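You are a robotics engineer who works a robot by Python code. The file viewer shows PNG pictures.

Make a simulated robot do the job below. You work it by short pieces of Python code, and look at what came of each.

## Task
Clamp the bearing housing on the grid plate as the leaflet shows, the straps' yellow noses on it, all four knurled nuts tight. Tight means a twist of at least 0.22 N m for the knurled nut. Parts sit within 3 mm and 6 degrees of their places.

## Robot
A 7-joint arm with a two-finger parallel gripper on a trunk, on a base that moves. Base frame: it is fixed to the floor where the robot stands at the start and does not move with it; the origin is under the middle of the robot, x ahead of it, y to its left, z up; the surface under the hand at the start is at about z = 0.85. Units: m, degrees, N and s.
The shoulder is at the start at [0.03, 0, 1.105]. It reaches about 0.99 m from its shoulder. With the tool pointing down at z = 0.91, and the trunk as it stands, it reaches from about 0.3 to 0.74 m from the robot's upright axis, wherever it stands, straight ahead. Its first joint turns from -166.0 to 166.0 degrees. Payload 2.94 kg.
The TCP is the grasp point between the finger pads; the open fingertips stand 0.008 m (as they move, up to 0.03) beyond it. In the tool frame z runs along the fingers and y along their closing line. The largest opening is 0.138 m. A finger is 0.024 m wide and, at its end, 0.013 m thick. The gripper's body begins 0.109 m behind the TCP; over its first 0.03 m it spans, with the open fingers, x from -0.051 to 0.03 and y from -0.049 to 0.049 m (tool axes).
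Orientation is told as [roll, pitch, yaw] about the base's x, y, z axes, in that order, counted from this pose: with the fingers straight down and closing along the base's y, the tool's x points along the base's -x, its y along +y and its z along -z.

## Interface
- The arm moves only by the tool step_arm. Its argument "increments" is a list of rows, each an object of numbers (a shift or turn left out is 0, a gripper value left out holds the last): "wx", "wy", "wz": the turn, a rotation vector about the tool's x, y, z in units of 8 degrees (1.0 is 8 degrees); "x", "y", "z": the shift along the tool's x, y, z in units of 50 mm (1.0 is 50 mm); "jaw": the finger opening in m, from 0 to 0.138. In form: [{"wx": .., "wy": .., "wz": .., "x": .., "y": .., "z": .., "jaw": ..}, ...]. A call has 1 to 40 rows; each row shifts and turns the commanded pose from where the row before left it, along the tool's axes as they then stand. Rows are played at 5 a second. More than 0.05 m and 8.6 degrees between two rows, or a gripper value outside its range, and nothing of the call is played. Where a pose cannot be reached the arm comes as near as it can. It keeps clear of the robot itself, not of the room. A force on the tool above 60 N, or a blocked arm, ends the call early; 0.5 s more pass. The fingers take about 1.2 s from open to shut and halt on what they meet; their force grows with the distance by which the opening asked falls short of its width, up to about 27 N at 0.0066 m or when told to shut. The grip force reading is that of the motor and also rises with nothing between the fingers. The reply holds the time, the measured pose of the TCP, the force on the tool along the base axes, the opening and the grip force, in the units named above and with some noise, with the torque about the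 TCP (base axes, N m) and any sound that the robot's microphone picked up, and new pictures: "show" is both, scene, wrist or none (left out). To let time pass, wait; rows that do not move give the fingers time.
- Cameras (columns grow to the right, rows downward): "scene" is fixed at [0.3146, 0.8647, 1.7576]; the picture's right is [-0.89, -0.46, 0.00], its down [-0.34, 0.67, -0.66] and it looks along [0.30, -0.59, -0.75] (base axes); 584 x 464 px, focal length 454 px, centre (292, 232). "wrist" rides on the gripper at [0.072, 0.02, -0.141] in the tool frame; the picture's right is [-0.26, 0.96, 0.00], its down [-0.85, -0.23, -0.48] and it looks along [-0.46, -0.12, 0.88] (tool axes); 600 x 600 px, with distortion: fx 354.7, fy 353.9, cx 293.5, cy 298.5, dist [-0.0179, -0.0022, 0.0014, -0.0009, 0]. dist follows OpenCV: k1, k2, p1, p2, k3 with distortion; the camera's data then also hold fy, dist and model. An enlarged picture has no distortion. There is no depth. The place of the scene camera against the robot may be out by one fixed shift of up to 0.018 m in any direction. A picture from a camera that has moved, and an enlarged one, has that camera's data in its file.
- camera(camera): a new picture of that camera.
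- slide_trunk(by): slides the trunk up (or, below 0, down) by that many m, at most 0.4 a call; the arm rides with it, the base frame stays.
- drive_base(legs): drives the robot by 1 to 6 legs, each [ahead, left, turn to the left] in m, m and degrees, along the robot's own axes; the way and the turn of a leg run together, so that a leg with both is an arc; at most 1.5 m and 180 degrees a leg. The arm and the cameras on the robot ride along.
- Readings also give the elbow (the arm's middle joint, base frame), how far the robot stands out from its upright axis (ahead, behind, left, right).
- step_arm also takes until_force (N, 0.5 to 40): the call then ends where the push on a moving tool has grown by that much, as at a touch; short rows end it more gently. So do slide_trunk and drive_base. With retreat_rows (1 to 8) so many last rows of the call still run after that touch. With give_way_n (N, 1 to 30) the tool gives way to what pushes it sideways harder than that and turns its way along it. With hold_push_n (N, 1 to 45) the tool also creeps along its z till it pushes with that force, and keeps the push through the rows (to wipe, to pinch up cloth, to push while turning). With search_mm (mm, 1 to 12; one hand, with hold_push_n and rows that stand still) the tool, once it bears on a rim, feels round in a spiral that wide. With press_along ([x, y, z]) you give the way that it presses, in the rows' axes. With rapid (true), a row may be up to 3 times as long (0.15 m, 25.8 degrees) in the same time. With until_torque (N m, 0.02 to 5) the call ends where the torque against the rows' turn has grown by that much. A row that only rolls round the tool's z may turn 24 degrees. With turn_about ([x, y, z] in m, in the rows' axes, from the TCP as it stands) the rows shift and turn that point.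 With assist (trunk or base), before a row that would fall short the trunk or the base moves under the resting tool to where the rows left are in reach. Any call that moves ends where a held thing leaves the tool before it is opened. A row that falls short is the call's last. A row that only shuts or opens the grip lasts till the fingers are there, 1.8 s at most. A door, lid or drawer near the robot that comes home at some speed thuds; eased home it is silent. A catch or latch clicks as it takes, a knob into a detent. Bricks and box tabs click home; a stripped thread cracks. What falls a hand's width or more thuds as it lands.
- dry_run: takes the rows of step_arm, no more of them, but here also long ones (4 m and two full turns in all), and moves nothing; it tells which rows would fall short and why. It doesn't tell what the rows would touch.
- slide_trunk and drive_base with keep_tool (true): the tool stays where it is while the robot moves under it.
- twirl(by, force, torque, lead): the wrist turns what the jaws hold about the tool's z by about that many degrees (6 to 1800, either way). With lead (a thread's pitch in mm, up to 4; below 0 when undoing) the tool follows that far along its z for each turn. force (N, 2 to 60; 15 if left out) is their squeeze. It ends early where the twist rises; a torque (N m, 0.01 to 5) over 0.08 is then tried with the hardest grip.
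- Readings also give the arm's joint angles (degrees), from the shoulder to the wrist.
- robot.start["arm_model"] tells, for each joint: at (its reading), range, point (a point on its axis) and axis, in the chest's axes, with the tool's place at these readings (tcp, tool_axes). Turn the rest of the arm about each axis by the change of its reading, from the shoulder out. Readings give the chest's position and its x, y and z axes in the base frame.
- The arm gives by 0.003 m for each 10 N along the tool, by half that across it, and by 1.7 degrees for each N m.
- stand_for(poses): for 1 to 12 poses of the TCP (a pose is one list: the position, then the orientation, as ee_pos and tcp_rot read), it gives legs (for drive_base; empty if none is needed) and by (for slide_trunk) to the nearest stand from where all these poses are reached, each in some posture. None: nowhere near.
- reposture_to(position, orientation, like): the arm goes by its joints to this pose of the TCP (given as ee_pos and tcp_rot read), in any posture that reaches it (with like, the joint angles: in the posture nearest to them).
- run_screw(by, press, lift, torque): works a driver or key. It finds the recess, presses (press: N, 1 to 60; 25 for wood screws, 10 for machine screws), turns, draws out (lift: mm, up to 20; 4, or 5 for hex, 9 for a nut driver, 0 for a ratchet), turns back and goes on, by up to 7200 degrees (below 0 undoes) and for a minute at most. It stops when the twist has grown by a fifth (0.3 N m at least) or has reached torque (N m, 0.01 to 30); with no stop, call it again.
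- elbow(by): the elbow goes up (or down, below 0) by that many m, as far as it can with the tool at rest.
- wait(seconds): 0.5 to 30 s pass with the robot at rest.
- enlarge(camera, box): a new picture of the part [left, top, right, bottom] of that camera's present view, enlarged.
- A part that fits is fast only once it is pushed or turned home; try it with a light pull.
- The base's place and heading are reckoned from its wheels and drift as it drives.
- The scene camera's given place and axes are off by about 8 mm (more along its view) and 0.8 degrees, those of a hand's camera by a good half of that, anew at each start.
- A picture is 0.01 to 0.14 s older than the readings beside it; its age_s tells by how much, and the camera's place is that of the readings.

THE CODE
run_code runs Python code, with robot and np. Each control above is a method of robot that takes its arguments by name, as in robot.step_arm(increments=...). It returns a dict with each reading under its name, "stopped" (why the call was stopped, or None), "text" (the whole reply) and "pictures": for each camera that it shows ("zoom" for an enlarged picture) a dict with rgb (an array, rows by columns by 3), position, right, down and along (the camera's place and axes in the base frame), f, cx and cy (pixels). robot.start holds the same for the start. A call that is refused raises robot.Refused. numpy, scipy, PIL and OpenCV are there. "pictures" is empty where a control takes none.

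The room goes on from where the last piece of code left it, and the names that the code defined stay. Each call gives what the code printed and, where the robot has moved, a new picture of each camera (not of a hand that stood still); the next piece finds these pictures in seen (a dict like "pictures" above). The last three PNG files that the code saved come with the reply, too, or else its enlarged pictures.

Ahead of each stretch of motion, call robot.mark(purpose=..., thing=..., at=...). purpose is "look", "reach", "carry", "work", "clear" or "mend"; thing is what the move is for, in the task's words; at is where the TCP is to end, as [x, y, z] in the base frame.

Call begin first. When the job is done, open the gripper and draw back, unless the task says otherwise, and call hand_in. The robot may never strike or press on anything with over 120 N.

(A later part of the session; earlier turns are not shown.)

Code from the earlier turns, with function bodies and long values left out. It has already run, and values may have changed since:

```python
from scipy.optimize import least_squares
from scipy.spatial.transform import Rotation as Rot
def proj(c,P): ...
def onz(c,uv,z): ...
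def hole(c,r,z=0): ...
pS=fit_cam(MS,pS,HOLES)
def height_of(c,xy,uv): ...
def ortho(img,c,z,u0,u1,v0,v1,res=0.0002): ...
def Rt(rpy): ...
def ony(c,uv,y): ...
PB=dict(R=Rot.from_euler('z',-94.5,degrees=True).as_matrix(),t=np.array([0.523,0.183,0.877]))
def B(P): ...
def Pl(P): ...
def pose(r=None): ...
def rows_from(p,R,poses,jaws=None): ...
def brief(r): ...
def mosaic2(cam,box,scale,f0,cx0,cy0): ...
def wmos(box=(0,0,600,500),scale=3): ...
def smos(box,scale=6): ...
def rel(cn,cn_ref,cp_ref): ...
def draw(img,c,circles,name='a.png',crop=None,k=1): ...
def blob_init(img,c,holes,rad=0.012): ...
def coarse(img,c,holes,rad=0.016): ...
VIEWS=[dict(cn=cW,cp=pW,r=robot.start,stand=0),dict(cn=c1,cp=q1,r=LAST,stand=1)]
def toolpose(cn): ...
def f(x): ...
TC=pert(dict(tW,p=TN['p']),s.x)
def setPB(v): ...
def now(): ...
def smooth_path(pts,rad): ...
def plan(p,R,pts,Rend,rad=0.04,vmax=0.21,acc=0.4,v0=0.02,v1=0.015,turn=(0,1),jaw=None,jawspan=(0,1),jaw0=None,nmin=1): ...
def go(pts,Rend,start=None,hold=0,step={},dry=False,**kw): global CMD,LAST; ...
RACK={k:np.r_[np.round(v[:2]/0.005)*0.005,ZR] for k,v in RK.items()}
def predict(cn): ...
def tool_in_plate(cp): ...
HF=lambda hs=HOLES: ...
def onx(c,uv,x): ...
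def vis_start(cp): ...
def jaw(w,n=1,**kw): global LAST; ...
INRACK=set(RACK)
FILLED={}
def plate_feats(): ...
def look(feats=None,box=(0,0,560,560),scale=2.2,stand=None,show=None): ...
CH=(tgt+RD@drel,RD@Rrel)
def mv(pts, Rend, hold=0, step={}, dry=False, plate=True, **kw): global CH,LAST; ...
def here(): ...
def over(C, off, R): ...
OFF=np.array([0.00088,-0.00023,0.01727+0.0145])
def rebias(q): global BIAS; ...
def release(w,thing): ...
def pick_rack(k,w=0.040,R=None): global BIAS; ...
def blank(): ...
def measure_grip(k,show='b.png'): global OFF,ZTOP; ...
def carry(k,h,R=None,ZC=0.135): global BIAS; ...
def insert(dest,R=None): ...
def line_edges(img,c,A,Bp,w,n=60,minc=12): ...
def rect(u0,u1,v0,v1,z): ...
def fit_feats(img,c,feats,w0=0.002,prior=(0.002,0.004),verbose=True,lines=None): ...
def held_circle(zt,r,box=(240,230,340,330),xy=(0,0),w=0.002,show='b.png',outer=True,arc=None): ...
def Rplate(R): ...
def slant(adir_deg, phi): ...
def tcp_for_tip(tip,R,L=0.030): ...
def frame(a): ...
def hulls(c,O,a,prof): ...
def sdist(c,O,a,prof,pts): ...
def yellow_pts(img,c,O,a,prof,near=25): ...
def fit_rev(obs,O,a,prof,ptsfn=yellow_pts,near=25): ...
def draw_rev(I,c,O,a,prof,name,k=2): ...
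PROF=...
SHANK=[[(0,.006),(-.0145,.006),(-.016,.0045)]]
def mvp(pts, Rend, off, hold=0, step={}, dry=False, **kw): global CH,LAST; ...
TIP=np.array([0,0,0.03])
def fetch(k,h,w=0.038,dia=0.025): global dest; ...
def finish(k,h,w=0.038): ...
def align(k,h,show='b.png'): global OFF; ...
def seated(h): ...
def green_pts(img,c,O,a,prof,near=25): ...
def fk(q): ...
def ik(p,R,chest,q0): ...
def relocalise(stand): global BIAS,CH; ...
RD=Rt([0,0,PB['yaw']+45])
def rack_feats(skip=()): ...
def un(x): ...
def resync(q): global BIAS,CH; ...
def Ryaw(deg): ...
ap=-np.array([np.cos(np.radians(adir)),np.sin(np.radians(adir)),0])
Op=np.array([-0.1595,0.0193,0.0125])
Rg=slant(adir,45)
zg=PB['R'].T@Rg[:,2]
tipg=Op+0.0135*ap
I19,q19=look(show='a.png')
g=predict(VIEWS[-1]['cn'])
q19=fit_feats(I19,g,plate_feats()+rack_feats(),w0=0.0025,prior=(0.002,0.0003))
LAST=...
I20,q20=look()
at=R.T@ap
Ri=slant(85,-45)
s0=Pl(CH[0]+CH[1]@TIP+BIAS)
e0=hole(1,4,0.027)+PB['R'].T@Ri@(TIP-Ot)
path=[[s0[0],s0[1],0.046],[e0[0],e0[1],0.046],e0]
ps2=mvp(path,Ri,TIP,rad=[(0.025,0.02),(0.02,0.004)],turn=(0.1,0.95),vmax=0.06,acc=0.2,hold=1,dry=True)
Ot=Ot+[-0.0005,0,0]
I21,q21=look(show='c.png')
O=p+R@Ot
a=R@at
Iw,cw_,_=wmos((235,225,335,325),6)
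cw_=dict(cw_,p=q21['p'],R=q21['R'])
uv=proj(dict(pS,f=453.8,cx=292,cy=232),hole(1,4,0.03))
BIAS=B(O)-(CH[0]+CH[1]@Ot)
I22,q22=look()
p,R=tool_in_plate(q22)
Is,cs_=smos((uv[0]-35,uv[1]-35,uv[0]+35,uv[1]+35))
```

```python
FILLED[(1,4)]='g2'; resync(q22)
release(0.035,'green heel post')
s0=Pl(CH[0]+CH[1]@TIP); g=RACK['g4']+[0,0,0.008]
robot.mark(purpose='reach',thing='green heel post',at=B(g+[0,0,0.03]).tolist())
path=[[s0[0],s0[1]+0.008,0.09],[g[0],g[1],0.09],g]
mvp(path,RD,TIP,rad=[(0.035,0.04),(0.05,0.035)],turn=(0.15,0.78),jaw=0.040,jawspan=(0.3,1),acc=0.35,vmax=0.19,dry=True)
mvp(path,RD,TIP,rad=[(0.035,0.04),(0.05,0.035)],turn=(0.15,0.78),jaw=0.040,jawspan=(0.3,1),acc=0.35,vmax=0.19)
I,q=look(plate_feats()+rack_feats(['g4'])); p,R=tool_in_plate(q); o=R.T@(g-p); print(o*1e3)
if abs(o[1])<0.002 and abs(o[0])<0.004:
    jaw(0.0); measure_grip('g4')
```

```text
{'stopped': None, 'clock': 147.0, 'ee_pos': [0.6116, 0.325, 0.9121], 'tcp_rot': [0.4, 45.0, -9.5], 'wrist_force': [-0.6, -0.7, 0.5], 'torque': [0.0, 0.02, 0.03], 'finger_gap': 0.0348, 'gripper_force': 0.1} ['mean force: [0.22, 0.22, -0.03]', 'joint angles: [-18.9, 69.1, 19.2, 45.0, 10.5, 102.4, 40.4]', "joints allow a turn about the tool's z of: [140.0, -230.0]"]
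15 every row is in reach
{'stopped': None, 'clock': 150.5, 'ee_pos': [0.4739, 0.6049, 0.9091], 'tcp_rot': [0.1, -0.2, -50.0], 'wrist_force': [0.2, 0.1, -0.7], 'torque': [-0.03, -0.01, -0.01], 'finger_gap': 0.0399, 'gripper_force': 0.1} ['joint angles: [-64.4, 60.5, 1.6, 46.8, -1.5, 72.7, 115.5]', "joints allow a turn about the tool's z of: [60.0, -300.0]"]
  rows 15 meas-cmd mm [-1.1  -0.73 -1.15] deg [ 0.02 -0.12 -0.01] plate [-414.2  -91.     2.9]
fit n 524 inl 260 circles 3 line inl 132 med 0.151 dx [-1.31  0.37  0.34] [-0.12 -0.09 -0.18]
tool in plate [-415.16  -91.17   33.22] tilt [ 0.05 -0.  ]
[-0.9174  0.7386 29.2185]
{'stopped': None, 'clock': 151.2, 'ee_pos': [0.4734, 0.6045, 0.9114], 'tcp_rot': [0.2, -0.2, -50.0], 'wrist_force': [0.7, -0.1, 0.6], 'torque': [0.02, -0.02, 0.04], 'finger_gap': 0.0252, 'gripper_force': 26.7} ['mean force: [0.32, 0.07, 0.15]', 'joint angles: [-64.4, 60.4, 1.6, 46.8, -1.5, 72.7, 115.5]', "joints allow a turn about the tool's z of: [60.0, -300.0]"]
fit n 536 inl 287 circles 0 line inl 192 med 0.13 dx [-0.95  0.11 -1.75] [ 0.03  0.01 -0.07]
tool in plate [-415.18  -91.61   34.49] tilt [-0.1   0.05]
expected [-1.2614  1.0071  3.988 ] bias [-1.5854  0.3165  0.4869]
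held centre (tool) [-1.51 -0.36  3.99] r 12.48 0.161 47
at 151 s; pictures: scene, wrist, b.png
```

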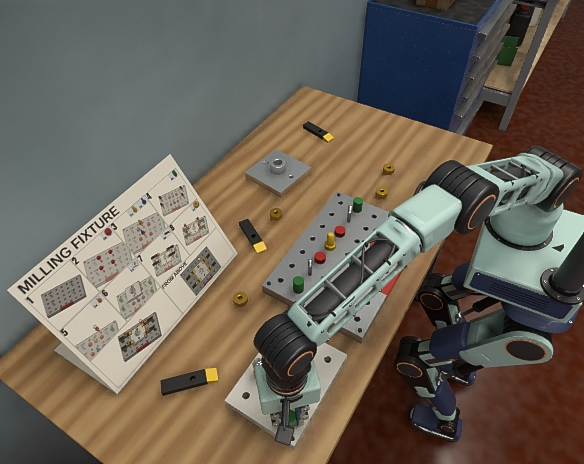

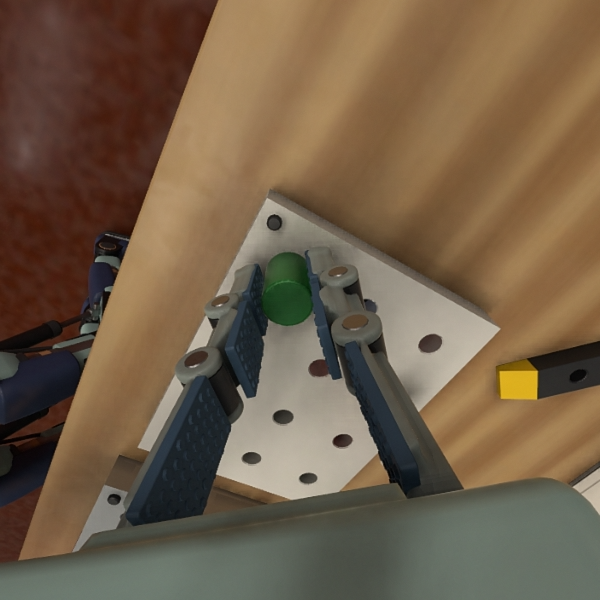

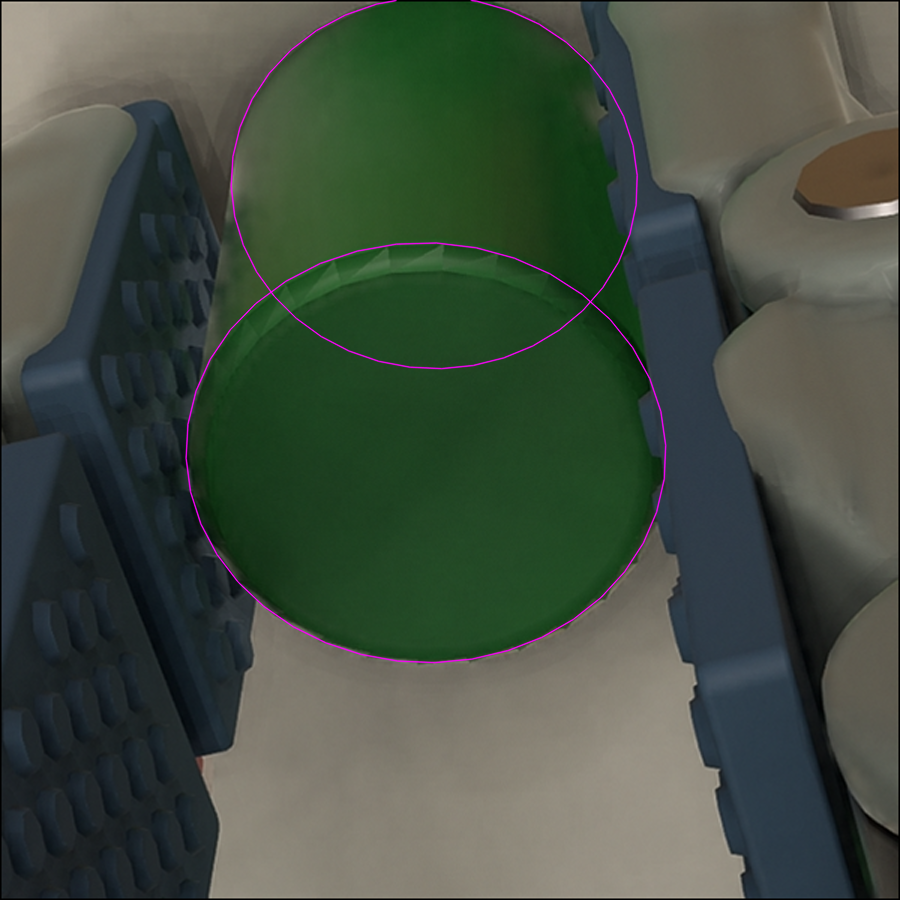

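```python
INRACK.discard('g4'); s=here(); d=over(hole(1,2),OFF,RD); Z=OFF[2]+0.034
robot.mark(purpose='carry',thing='green heel post',at=B(d).tolist())
mv([[s[0],s[1],Z],[-0.33,-0.055,Z],[d[0],d[1],Z],d+[0,0,0.026]],RD,rad=[(0.012,0.025),0.04,(0.03,0.008)],vmax=0.13,acc=0.25,hold=1)
if not LAST['stopped']: dest=align('g4',(1,2))
```

```text
{'stopped': 'stopped in row 13: the held thing left the tool; the commanded pose is now the measured one', 'clock': 154.2, 'ee_pos': [0.4938, 0.3707, 0.9486], 'tcp_rot': [0.0, 0.2, -49.9], 'wrist_force': [-0.3, -0.9, 1.1], 'torque': [0.03, 0.01, 0.0], 'finger_gap': 0.0, 'gripper_force': 21.7} ['joint angles: [-50.7, 26.7, 0.3, 101.9, 0.1, 51.4, 100.7]', "joints allow a turn about the tool's z of: [120.0, -320.0]", 'stopped in row 13: the held thing left the tool; the commanded pose is now the measured one']
STOPPED clock: 154.2
ee_pos: [0.4938, 0.3707, 0.9486]
tcp_rot: [0.0, 0.2, -49.9]
wrist_force: [-0.3, -0.9, 1.1]
torque: [0.03, 0.01, 0.0]
finger_gap: 0.0
gripper_force: 21.7
joint angles: [-50.7, 26.7, 0.3, 101.9, 0.1, 51.4, 100.7]
elbow: [0.3094, 0.1416, 1.4121]
joints allow a turn about the tool's z of: [120.0, -320.0]
trunk travel left (down, up): [-0.325, 0.128]
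robot x, y, heading: [0.1548, -0.0086, -0.0]
stands out: [0.393, 0.283, 0.468, 0.283]
chest position: [0.1577, -0.0067, 1.1043]
chest axes: [[1.0, -0.0029, 0.0], [0.0029, 1.0, 0.0], [0.0, 0.0, 1.0]]
stopped in row 13: the held thing left the tool; the commanded pose is now the measured one
  rows 15 meas-cmd mm [-1.59  0.32  0.49] deg [0. 0. 0.] plate [-184.2  -49.9   73.7]
at 154 s; pictures: scene, wrist
```

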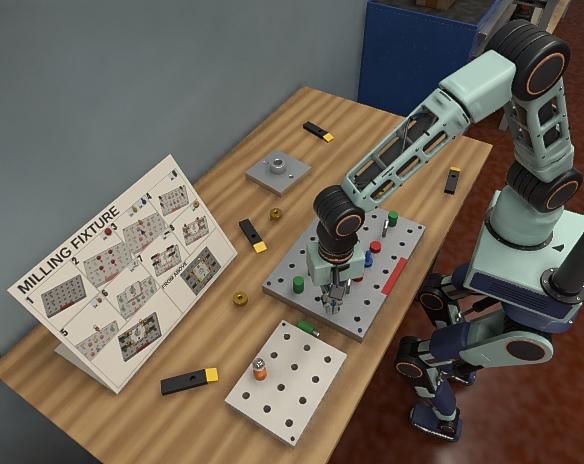

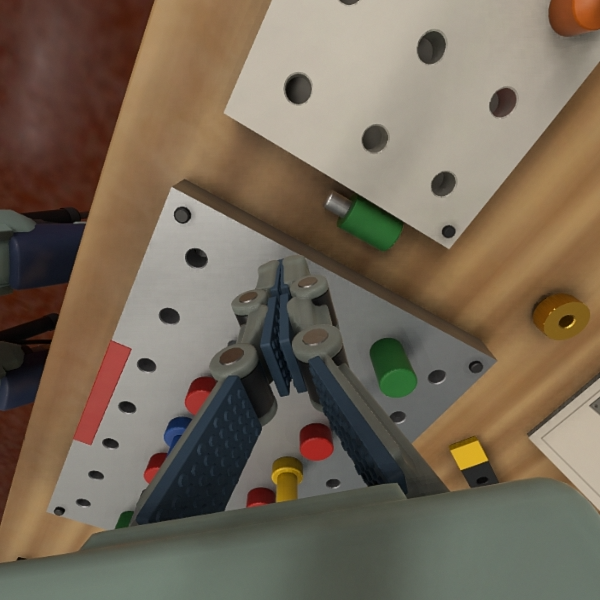

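```python
I23,q23=look(show='c.png'); resync(q23)
Iw,cw_,_=wmos((315,170,415,270),6); cw_=dict(cw_,p=q23['p'],R=q23['R'])
Is,cs_=smos((275,295,345,365))
def un(x): return np.array([x[0],x[1],-0.0155]),-np.array([np.cos(x[2]),np.sin(x[2]),0])
b0=onz(q23,np.array([346,210])*2.2,-0.0155); print(b0*1e3)
x=np.array([b0[0],b0[1],-np.pi/2]); obs=[(Iw,cw_),(Is,cs_)]
for near in (40,10):
    P=[green_pts(I,c,*un(x),PROF['g'],near if c is cw_ else near/3) for I,c in obs]
    s=least_squares(lambda x:np.concatenate([sdist(c,*un(x),PROF['g'],p_)*np.linalg.norm(b0-c['p'])/c['f']*1e3 for (I,c),p_ in zip(obs,P)]),x,loss='cauchy',f_scale=0.3,x_scale=[1e-3,1e-3,0.02]); x=s.x
Op,ap=un(x); print(Op*1e3,np.degrees(x[2]),np.median(abs(s.fun)))
draw_rev(Iw,cw_,Op,ap,PROF['g']+SHANK,'a.png'); draw_rev(Is,cs_,Op,ap,PROF['g']+SHANK,'b.png',3)
```

```text
fit n 1142 inl 621 circles 10 line inl 213 med 0.135 dx [-0.69 -0.78 -1.99] [-0.05 -0.12 -0.15]
tool in plate [-184.47  -50.98   71.87] tilt [-0.13 -0.18]
[-221.2231  -29.4233  -15.5   ]
[-222.4493  -28.451   -15.5   ] -89.32679665282276 0.06592905491468047
at 154 s; pictures: c.png, a.png, b.png
```

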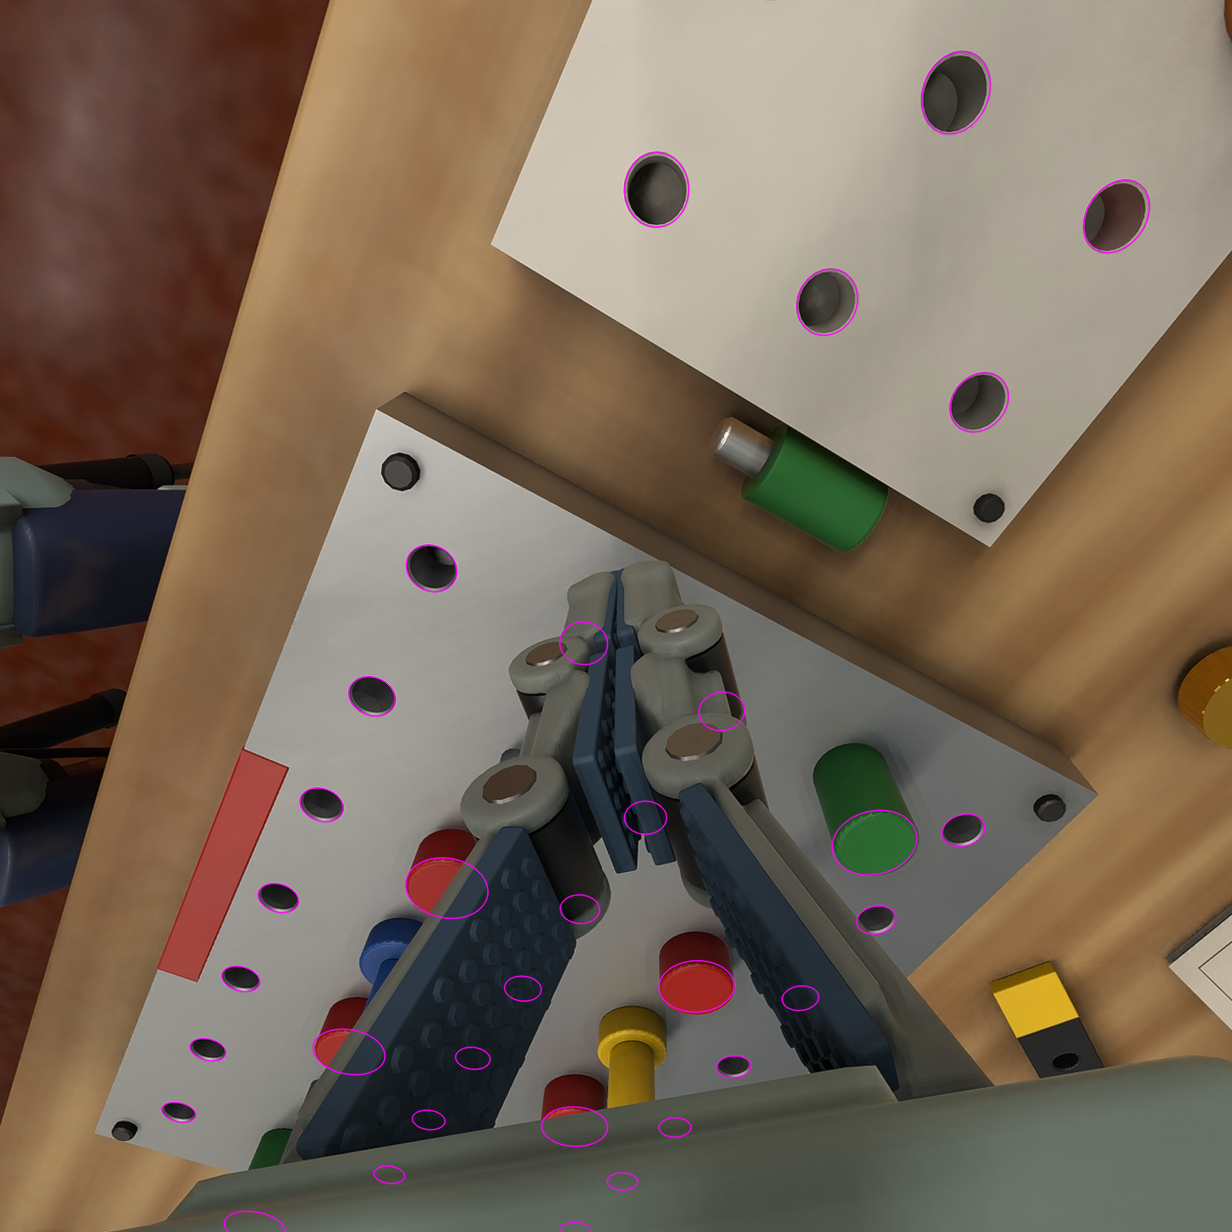

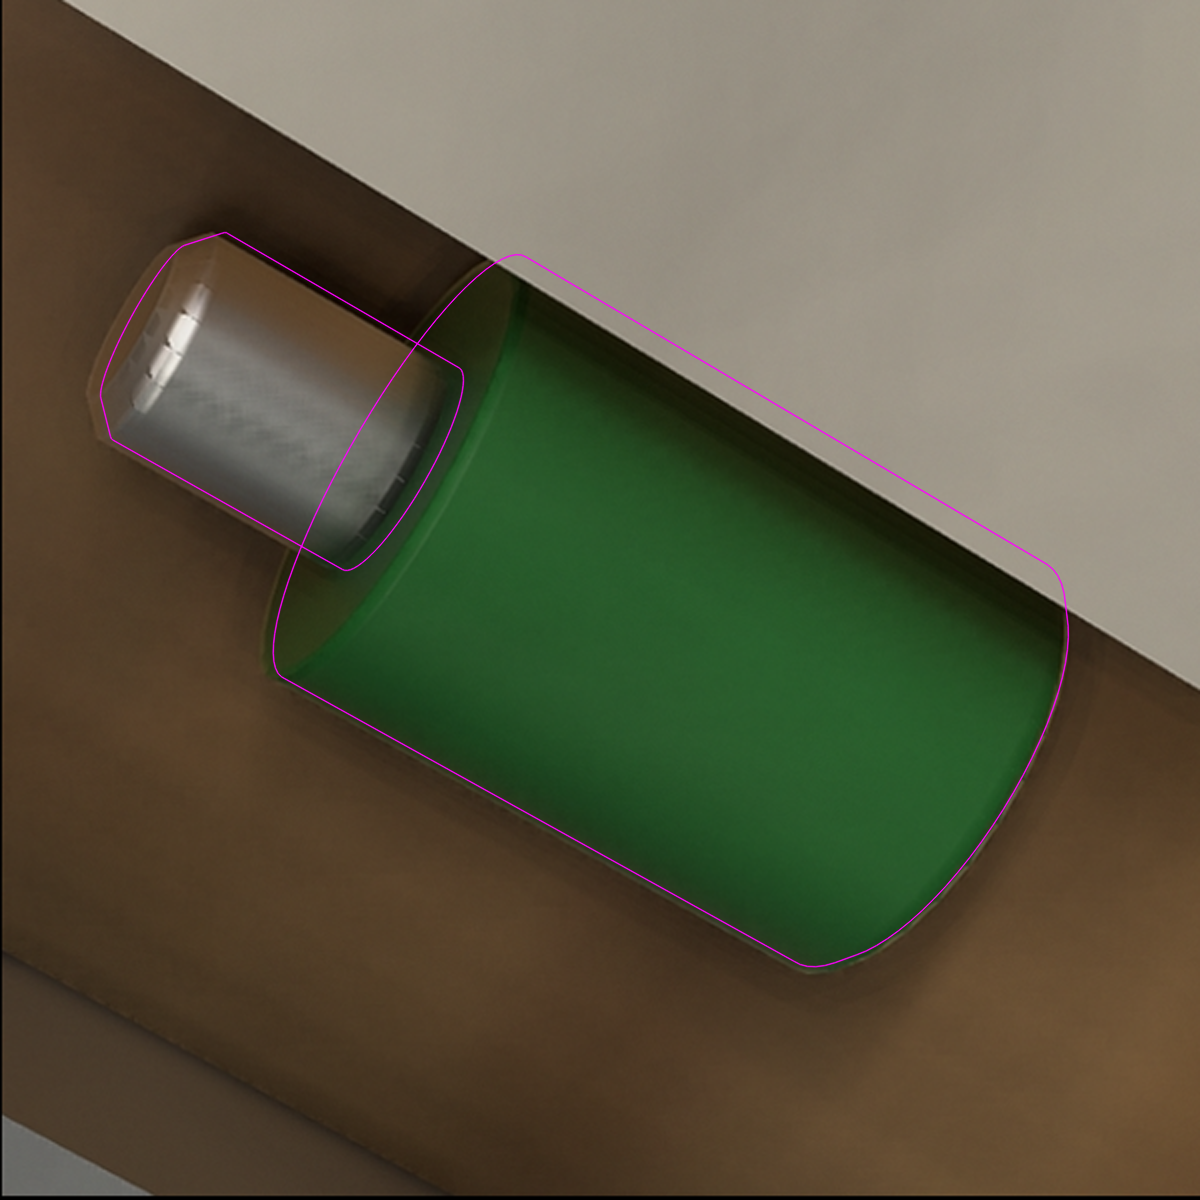

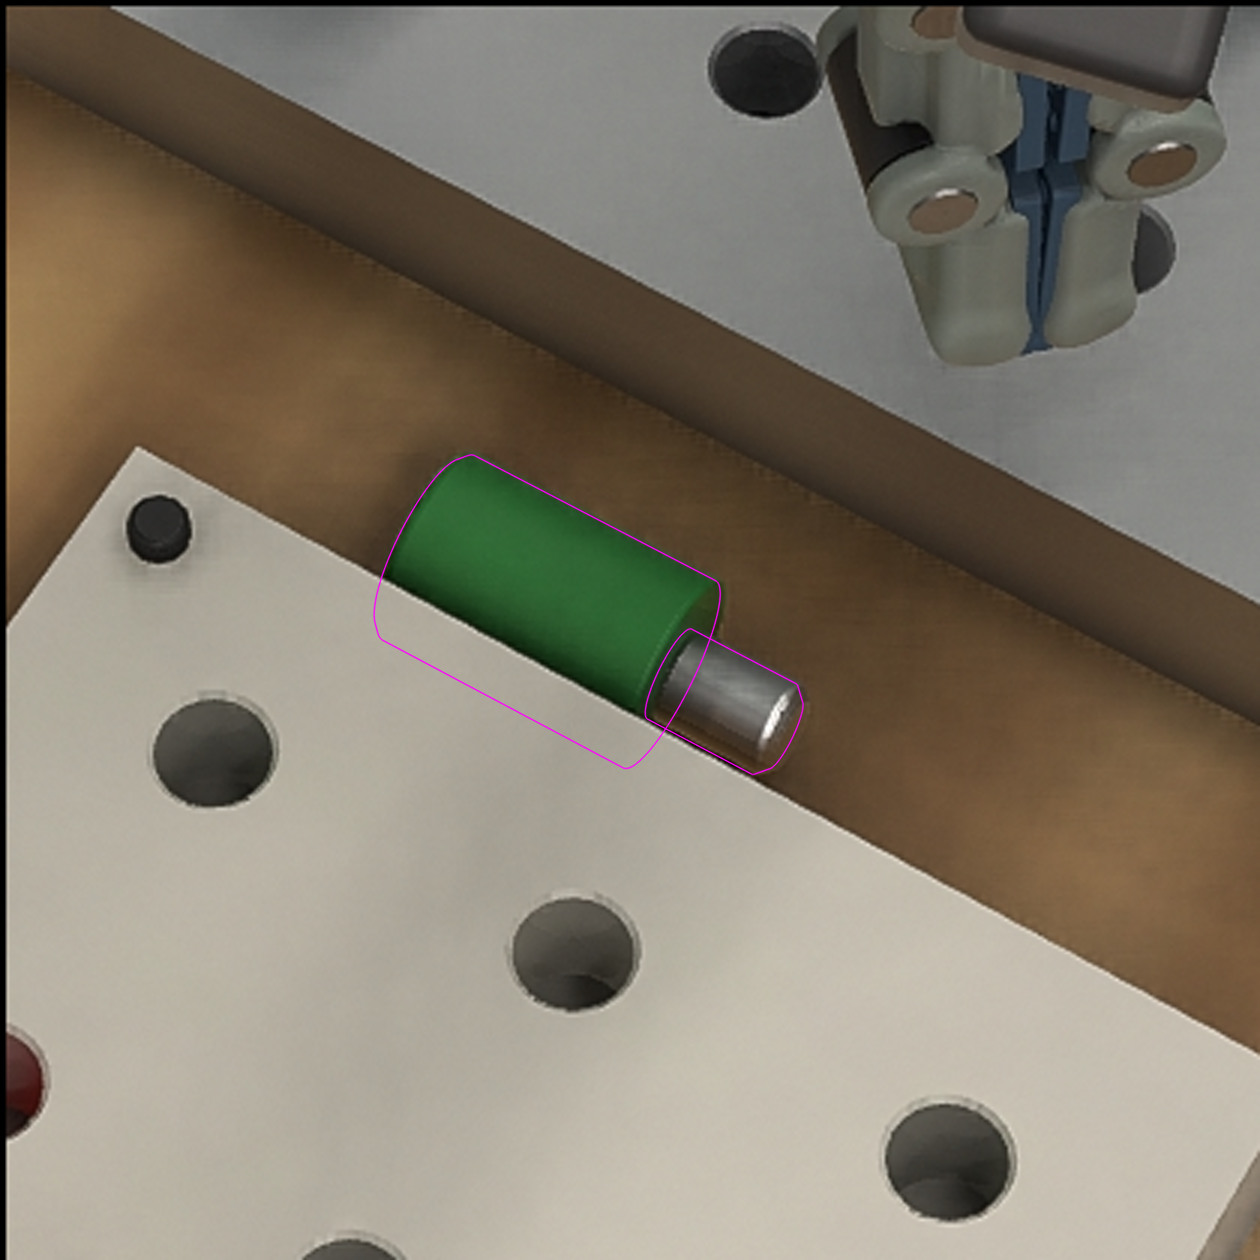

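```python
Ra=Ryaw(-89.7); ctr=np.array([-0.2188,-0.0193,0])
robot.mark(purpose='mend',thing='dropped green heel post, out of the gap',at=B(ctr+[0,0,0.003]).tolist())
mv([ctr+[0,0,0.068],ctr+[0,0,0.042]],Ra,rad=0.02,jaw=0.066,turn=(0,0.95),hold=1)
I24,q24=look(); p,R=rebias(q24); print('bias',BIAS*1e3,'rot err',np.degrees(Rot.from_matrix(PB['R']@R@CH[1].T).as_rotvec()))
resync(q24)
mv([ctr+[0,0,0.03],ctr+[0,0,0.0038]],Ra,rad=0.005,vmax=0.025,turn=(0,0.3),step=dict(until_force=5))
if not LAST['stopped']:
    LAST=robot.step_arm(increments=[dict(jaw=0.055),dict(jaw=0.049),dict(jaw=0.0)]); brief(LAST)
I25,q25=look(); p,R=rebias(q25); print(BIAS*1e3)
Iw,cw_,_=wmos((220,230,360,330),6); cw_=dict(cw_,p=q25['p'],R=q25['R']); draw_rev(Iw,cw_,np.array([-.2223,-.0289,-.0155]),ap,PROF['g']+SHANK,'a.png')
```

```text
{'stopped': None, 'clock': 156.5, 'ee_pos': [0.5289, 0.4038, 0.9197], 'tcp_rot': [-0.1, 0.0, -94.5], 'wrist_force': [0.5, 1.1, -0.2], 'torque': [-0.02, -0.01, 0.01], 'finger_gap': 0.0659, 'gripper_force': 0.2} ['joint angles: [-57.1, 35.8, -9.5, 92.4, 7.2, 52.4, 139.3]', "joints allow a turn about the tool's z of: [70.0, -360.0]"]
  rows 9 meas-cmd mm [0.01 0.63 1.49] deg [0.14 0.13 0.37] plate [-219.4  -19.3   43.5]
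fit n 1066 inl 675 circles 13 line inl 134 med 0.098 dx [-0.53  0.63 -0.91] [-0.05 -0.06 -0.27]
tool in plate [-219.91  -19.2    42.69] tilt [-0.07 -0.19]
bias [0.1968 1.1001 0.6893] rot err [0.0822 0.1842 0.1012]
{'stopped': None, 'clock': 158.5, 'ee_pos': [0.5285, 0.4021, 0.8792], 'tcp_rot': [0.3, 0.4, -94.8], 'wrist_force': [0.5, 0.0, 0.4], 'torque': [0.01, 0.02, 0.0], 'finger_gap': 0.0659, 'gripper_force': 0.0} ['joint angles: [-57.0, 38.9, -9.2, 94.4, 7.9, 46.9, 139.2]', "joints allow a turn about the tool's z of: [70.0, -360.0]"]
  rows 8 meas-cmd mm [ 0.41 -0.96  1.59] deg [ 0.32 -0.3  -0.24] plate [-217.9  -18.8    5.4]
{'stopped': None, 'clock': 159.9, 'ee_pos': [0.5294, 0.4017, 0.8795], 'tcp_rot': [0.5, -0.1, -94.9], 'wrist_force': [0.2, 0.4, -0.7], 'torque': [-0.01, 0.01, -0.01], 'finger_gap': 0.0515, 'gripper_force': 25.8} ['mean force: [-0.22, -0.27, 0.24]', 'joint angles: [-57.3, 39.0, -9.5, 94.1, 7.6, 47.3, 139.5]', "joints allow a turn about the tool's z of: [70.0, -360.0]"]
fit n 793 inl 507 circles 11 line inl 110 med 0.099 dx [-1.31 -0.26 -2.1 ] [-0.07 -0.07 -0.15]
tool in plate [-217.64  -19.19    3.73] tilt [0.17 0.35]
[ 0.0081 -1.1693 -0.0654]
at 160 s; pictures: scene, wrist, a.png
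```

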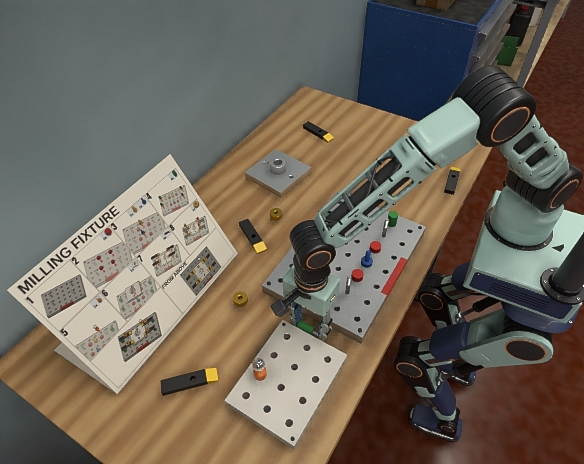

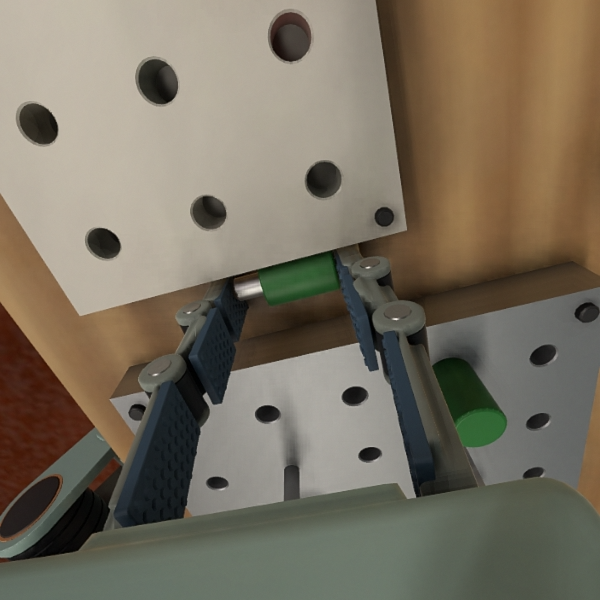

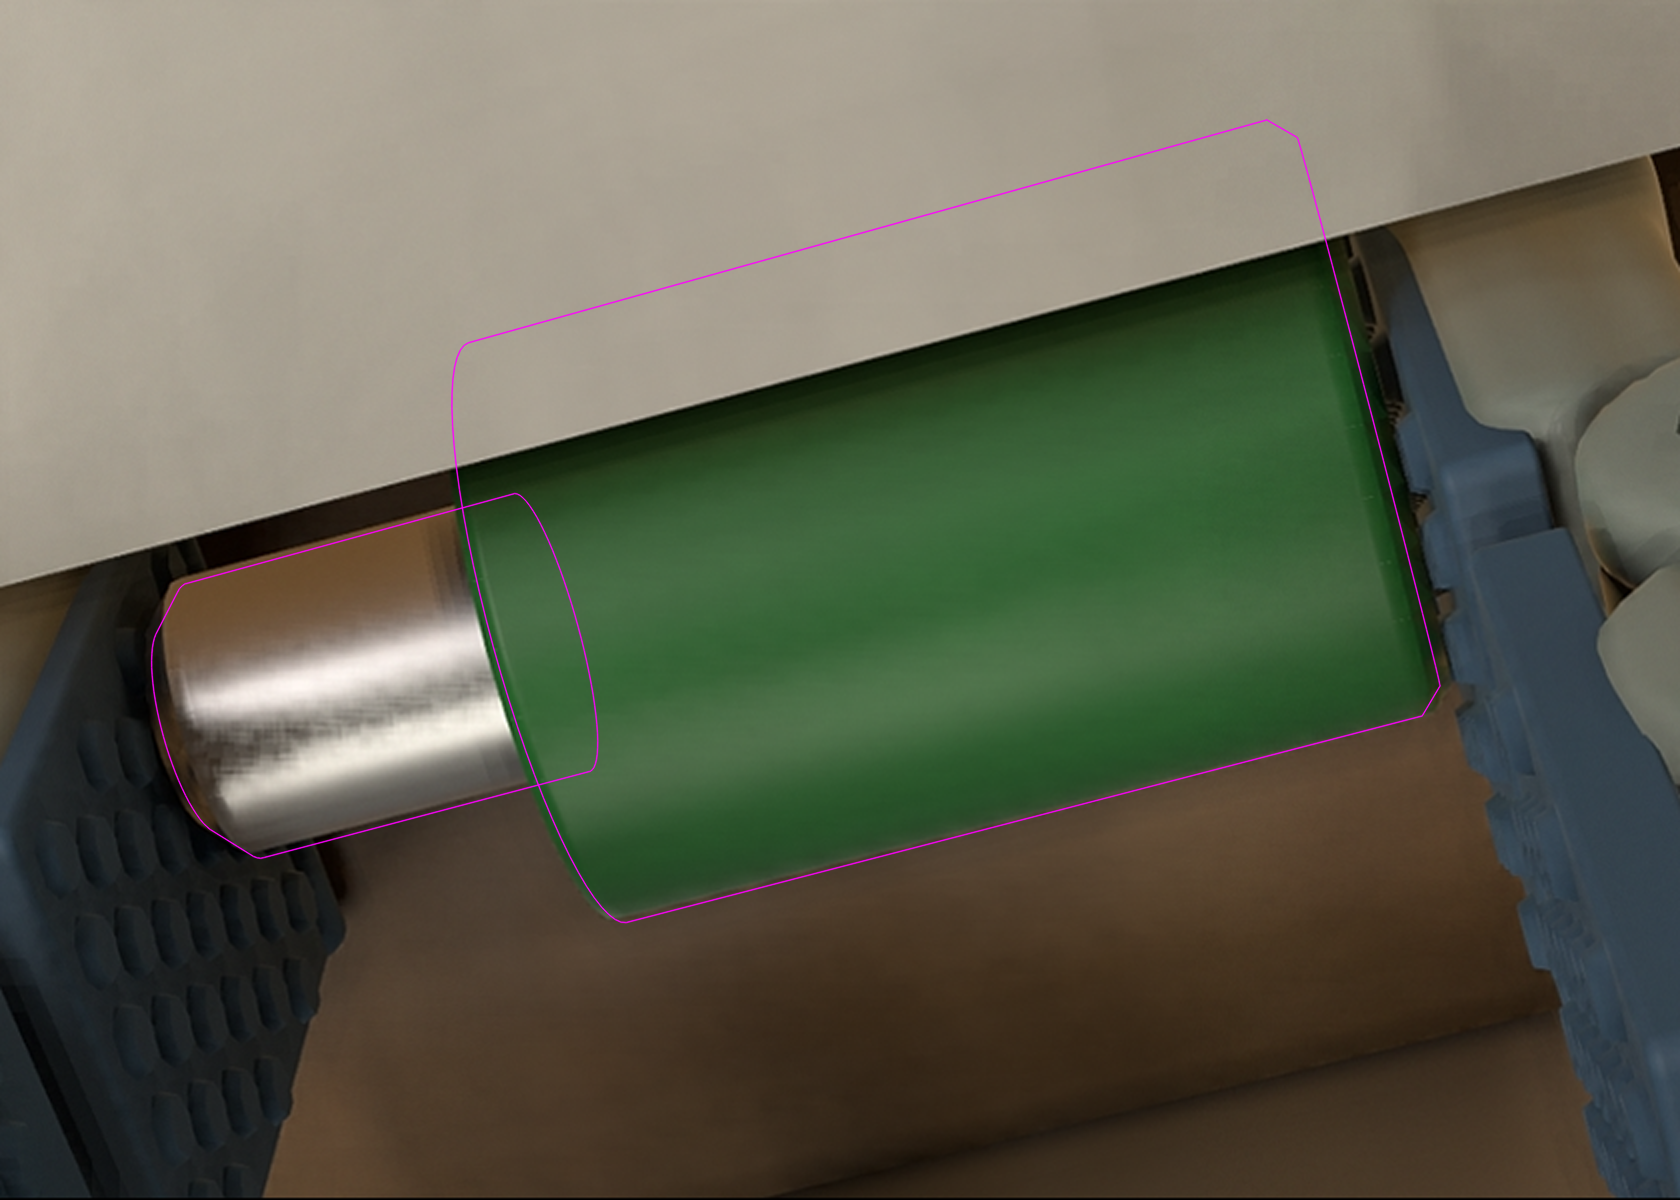

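```python
h=here(); e=np.array([-0.1555,-0.027,h[2]+0.028])
robot.mark(purpose='mend',thing='green heel post, laid on the plate for a new grip',at=B(e).tolist())
mv([[h[0]+0.005,h[1],0.045],[e[0],e[1],0.045],e-[0,0,0.001]],Ra,rad=[(0.012,0.015),(0.015,0.008)],vmax=0.07,acc=0.15,v1=0.008,hold=2)
I26,q26=look(); p2,R2=tool_in_plate(q26)
Op=p2+R2@R.T@(np.array([-.2223,-.0289,-.0155])-p); print(Op*1e3)
if not LAST['stopped'] and abs(Op[2]-0.0125)<0.0008:
    jaw(0.062); rebias(q26); s0=Pl(CH[0]+CH[1]@TIP+BIAS); Op[2]=0.0125
    adir=-89.5; ap=-np.array([np.cos(np.radians(adir)),np.sin(np.radians(adir)),0])
    Rg=slant(adir+180,-45); zg=PB['R'].T@Rg[:,2]; tipg=Op+0.0135*ap; tipg[2]=0.0108
    path=[[s0[0],s0[1],0.065],tipg-0.06*zg+[0,0,0.012],tipg-0.036*zg+[0,0,0.002]]
    ps2=mvp(path,Rg,TIP,rad=[(0.02,0.02),(0.02,0.015)],turn=(0.25,0.97),vmax=0.08,acc=0.2,jaw=0.036,jawspan=(0.38,1),hold=1,dry=True)
    for q,Q in ps2[::2]: print(np.round(Pl(q+Q@TIP+BIAS)*1e3),np.round(Pl(q+Q@[0,0,-0.13])*1e3))
```

```text
{'stopped': None, 'clock': 162.4, 'ee_pos': [0.516, 0.3409, 0.9074], 'tcp_rot': [0.5, -0.1, -94.9], 'wrist_force': [0.3, -1.0, 2.4], 'torque': [-0.05, 0.06, 0.04], 'finger_gap': 0.0515, 'gripper_force': 25.6} ['mean force: [0.22, -1.27, 2.19]', 'joint angles: [-55.6, 29.6, -10.8, 105.8, 6.9, 45.1, 136.0]', "joints allow a turn about the tool's z of: [80.0, -360.0]"]
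  rows 12 meas-cmd mm [ 1.28 -2.34  1.64] deg [-0.12 -0.51 -0.21] plate [-154.4  -25.6   32.4]
fit n 928 inl 596 circles 11 line inl 141 med 0.084 dx [-1.39 -1.42 -0.81] [-0.12 -0.07 -0.08]
tool in plate [-155.7   -27.44   31.77] tilt [0.14 0.4 ]
[-160.3651  -37.1359   12.5293]
{'stopped': None, 'clock': 163.4, 'ee_pos': [0.5156, 0.3416, 0.907], 'tcp_rot': [0.5, -0.1, -94.9], 'wrist_force': [0.9, 0.2, 2.8], 'torque': [0.03, 0.06, 0.01], 'finger_gap': 0.062, 'gripper_force': 0.1} ['mean force: [0.71, -1.18, 3.03]', 'joint angles: [-55.5, 29.7, -10.8, 105.7, 7.0, 45.1, 135.9]', "joints allow a turn about the tool's z of: [80.0, -360.0]"]
22 every row is in reach
[-156.  -27.    4.] [-157.  -27.  163.]
[-156.  -27.   13.] [-157.  -27.  172.]
[-156.  -27.   27.] [-157.  -27.  186.]
[-156.  -27.   40.] [-153.  -23.  199.]
[-156.  -26.   54.] [-142.   -5.  211.]
[-157.  -17.   63.] [-134.   24.  215.]
[-158.   -4.   65.] [-134.   59.  209.]
[-160.    9.   64.] [-139.   93.  198.]
[-161.   11.   52.] [-149.  111.  175.]
[-161.    5.   43.] [-160.  116.  157.]
[-161.    2.   38.] [-163.  115.  150.]
at 163 s; pictures: scene, wrist, 747_zoom.png, 748_zoom.png, 749_zoom.png
```

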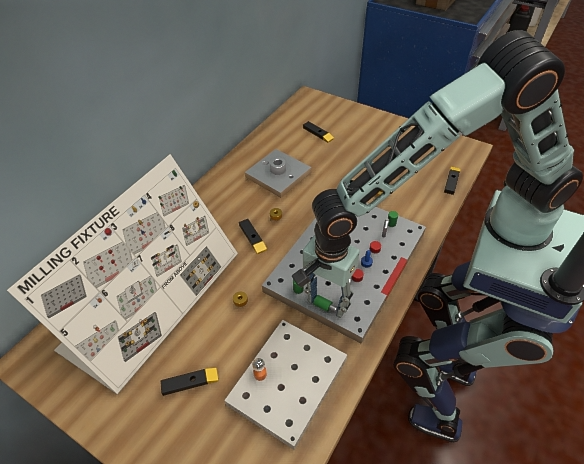

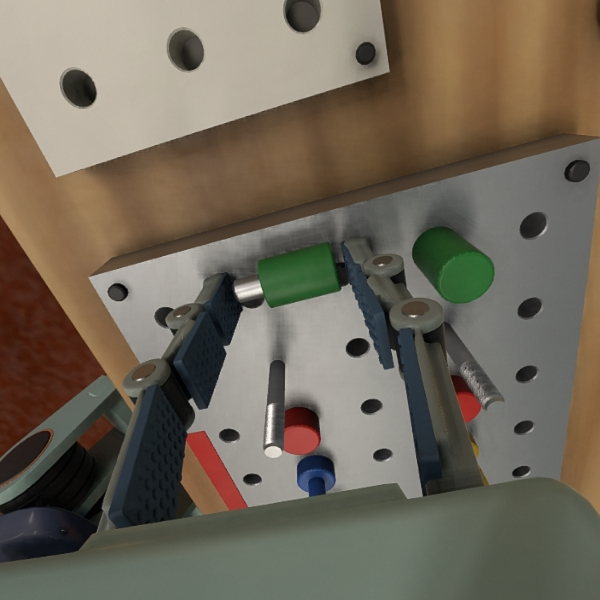

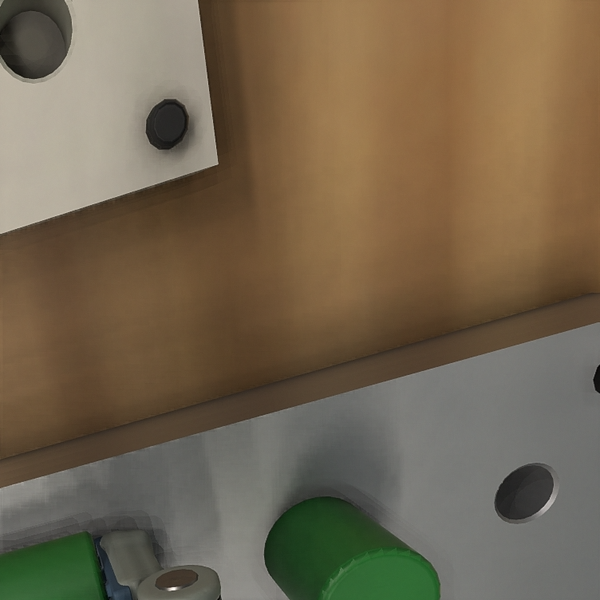

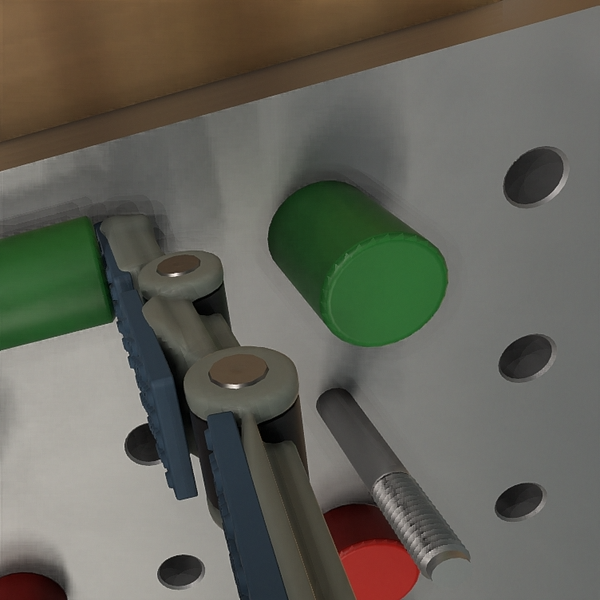

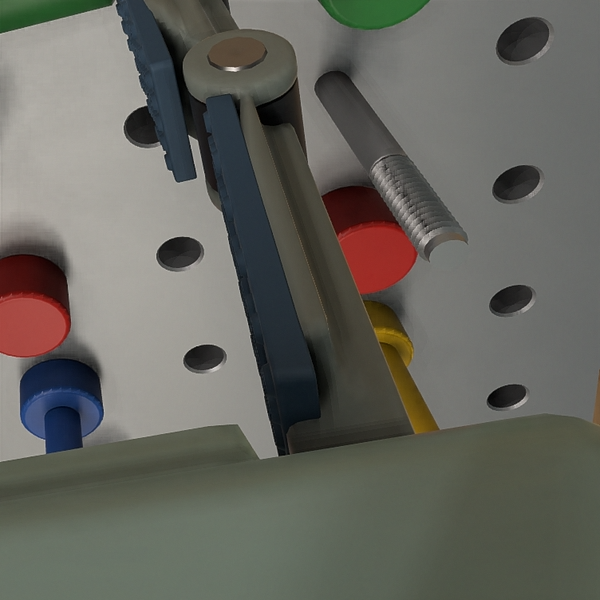

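```python
robot.mark(purpose='mend',thing='green heel post, gripped anew from the sides',at=B(tcp_for_tip(tipg,Rg)).tolist())
mvp(path,Rg,TIP,rad=[(0.02,0.02),(0.02,0.015)],turn=(0.25,0.97),vmax=0.08,acc=0.2,jaw=0.036,jawspan=(0.38,1),hold=1)
I27,q27=look(show='a.png'); p,R=rebias(q27); print('bias',BIAS*1e3,'tip to go (tool)',R.T@(tipg-p-0.03*R[:,2])*1e3, 'rot err',np.degrees(Rot.from_matrix(PB['R']@R@CH[1].T).as_rotvec()))
uv=proj(dict(q27,f=354.7,cx=293.5,cy=298.5),Op+0.012*ap)
Iw,cw_,_=wmos((uv[0]-50,uv[1]-50,uv[0]+50,uv[1]+50),6); cw_=dict(cw_,p=q27['p'],R=q27['R']); draw_rev(Iw,cw_,Op,ap,PROF['g']+SHANK,'b.png')
```

```text
{'stopped': None, 'clock': 168.0, 'ee_pos': [0.5653, 0.3414, 0.9341], 'tcp_rot': [0.2, 44.8, -4.3], 'wrist_force': [-0.1, 0.6, 0.3], 'torque': [0.0, 0.03, -0.03], 'finger_gap': 0.0361, 'gripper_force': 0.1} ['joint angles: [-23.8, 61.6, 14.5, 55.4, 14.3, 99.9, 37.1]', "joints allow a turn about the tool's z of: [150.0, -240.0]"]
  rows 22 meas-cmd mm [-1.13  0.09  1.  ] deg [ 0.24 -0.04  0.1 ] plate [-161.7    1.    38.3]
fit n 1242 inl 806 circles 13 line inl 179 med 0.086 dx [ 0.47  1.32 -1.72] [ 0.03 -0.09 -0.14]
tool in plate [-161.24   23.55   57.8 ] tilt [  0.22 -40.48]
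bias [ 0.1398 -0.629  -0.7002] tip to go (tool) [ 0.1902 -0.5021 36.6044] rot err [ 0.1437 -0.0545 -0.0409]
at 168 s; pictures: scene, wrist, a.png, b.png
```

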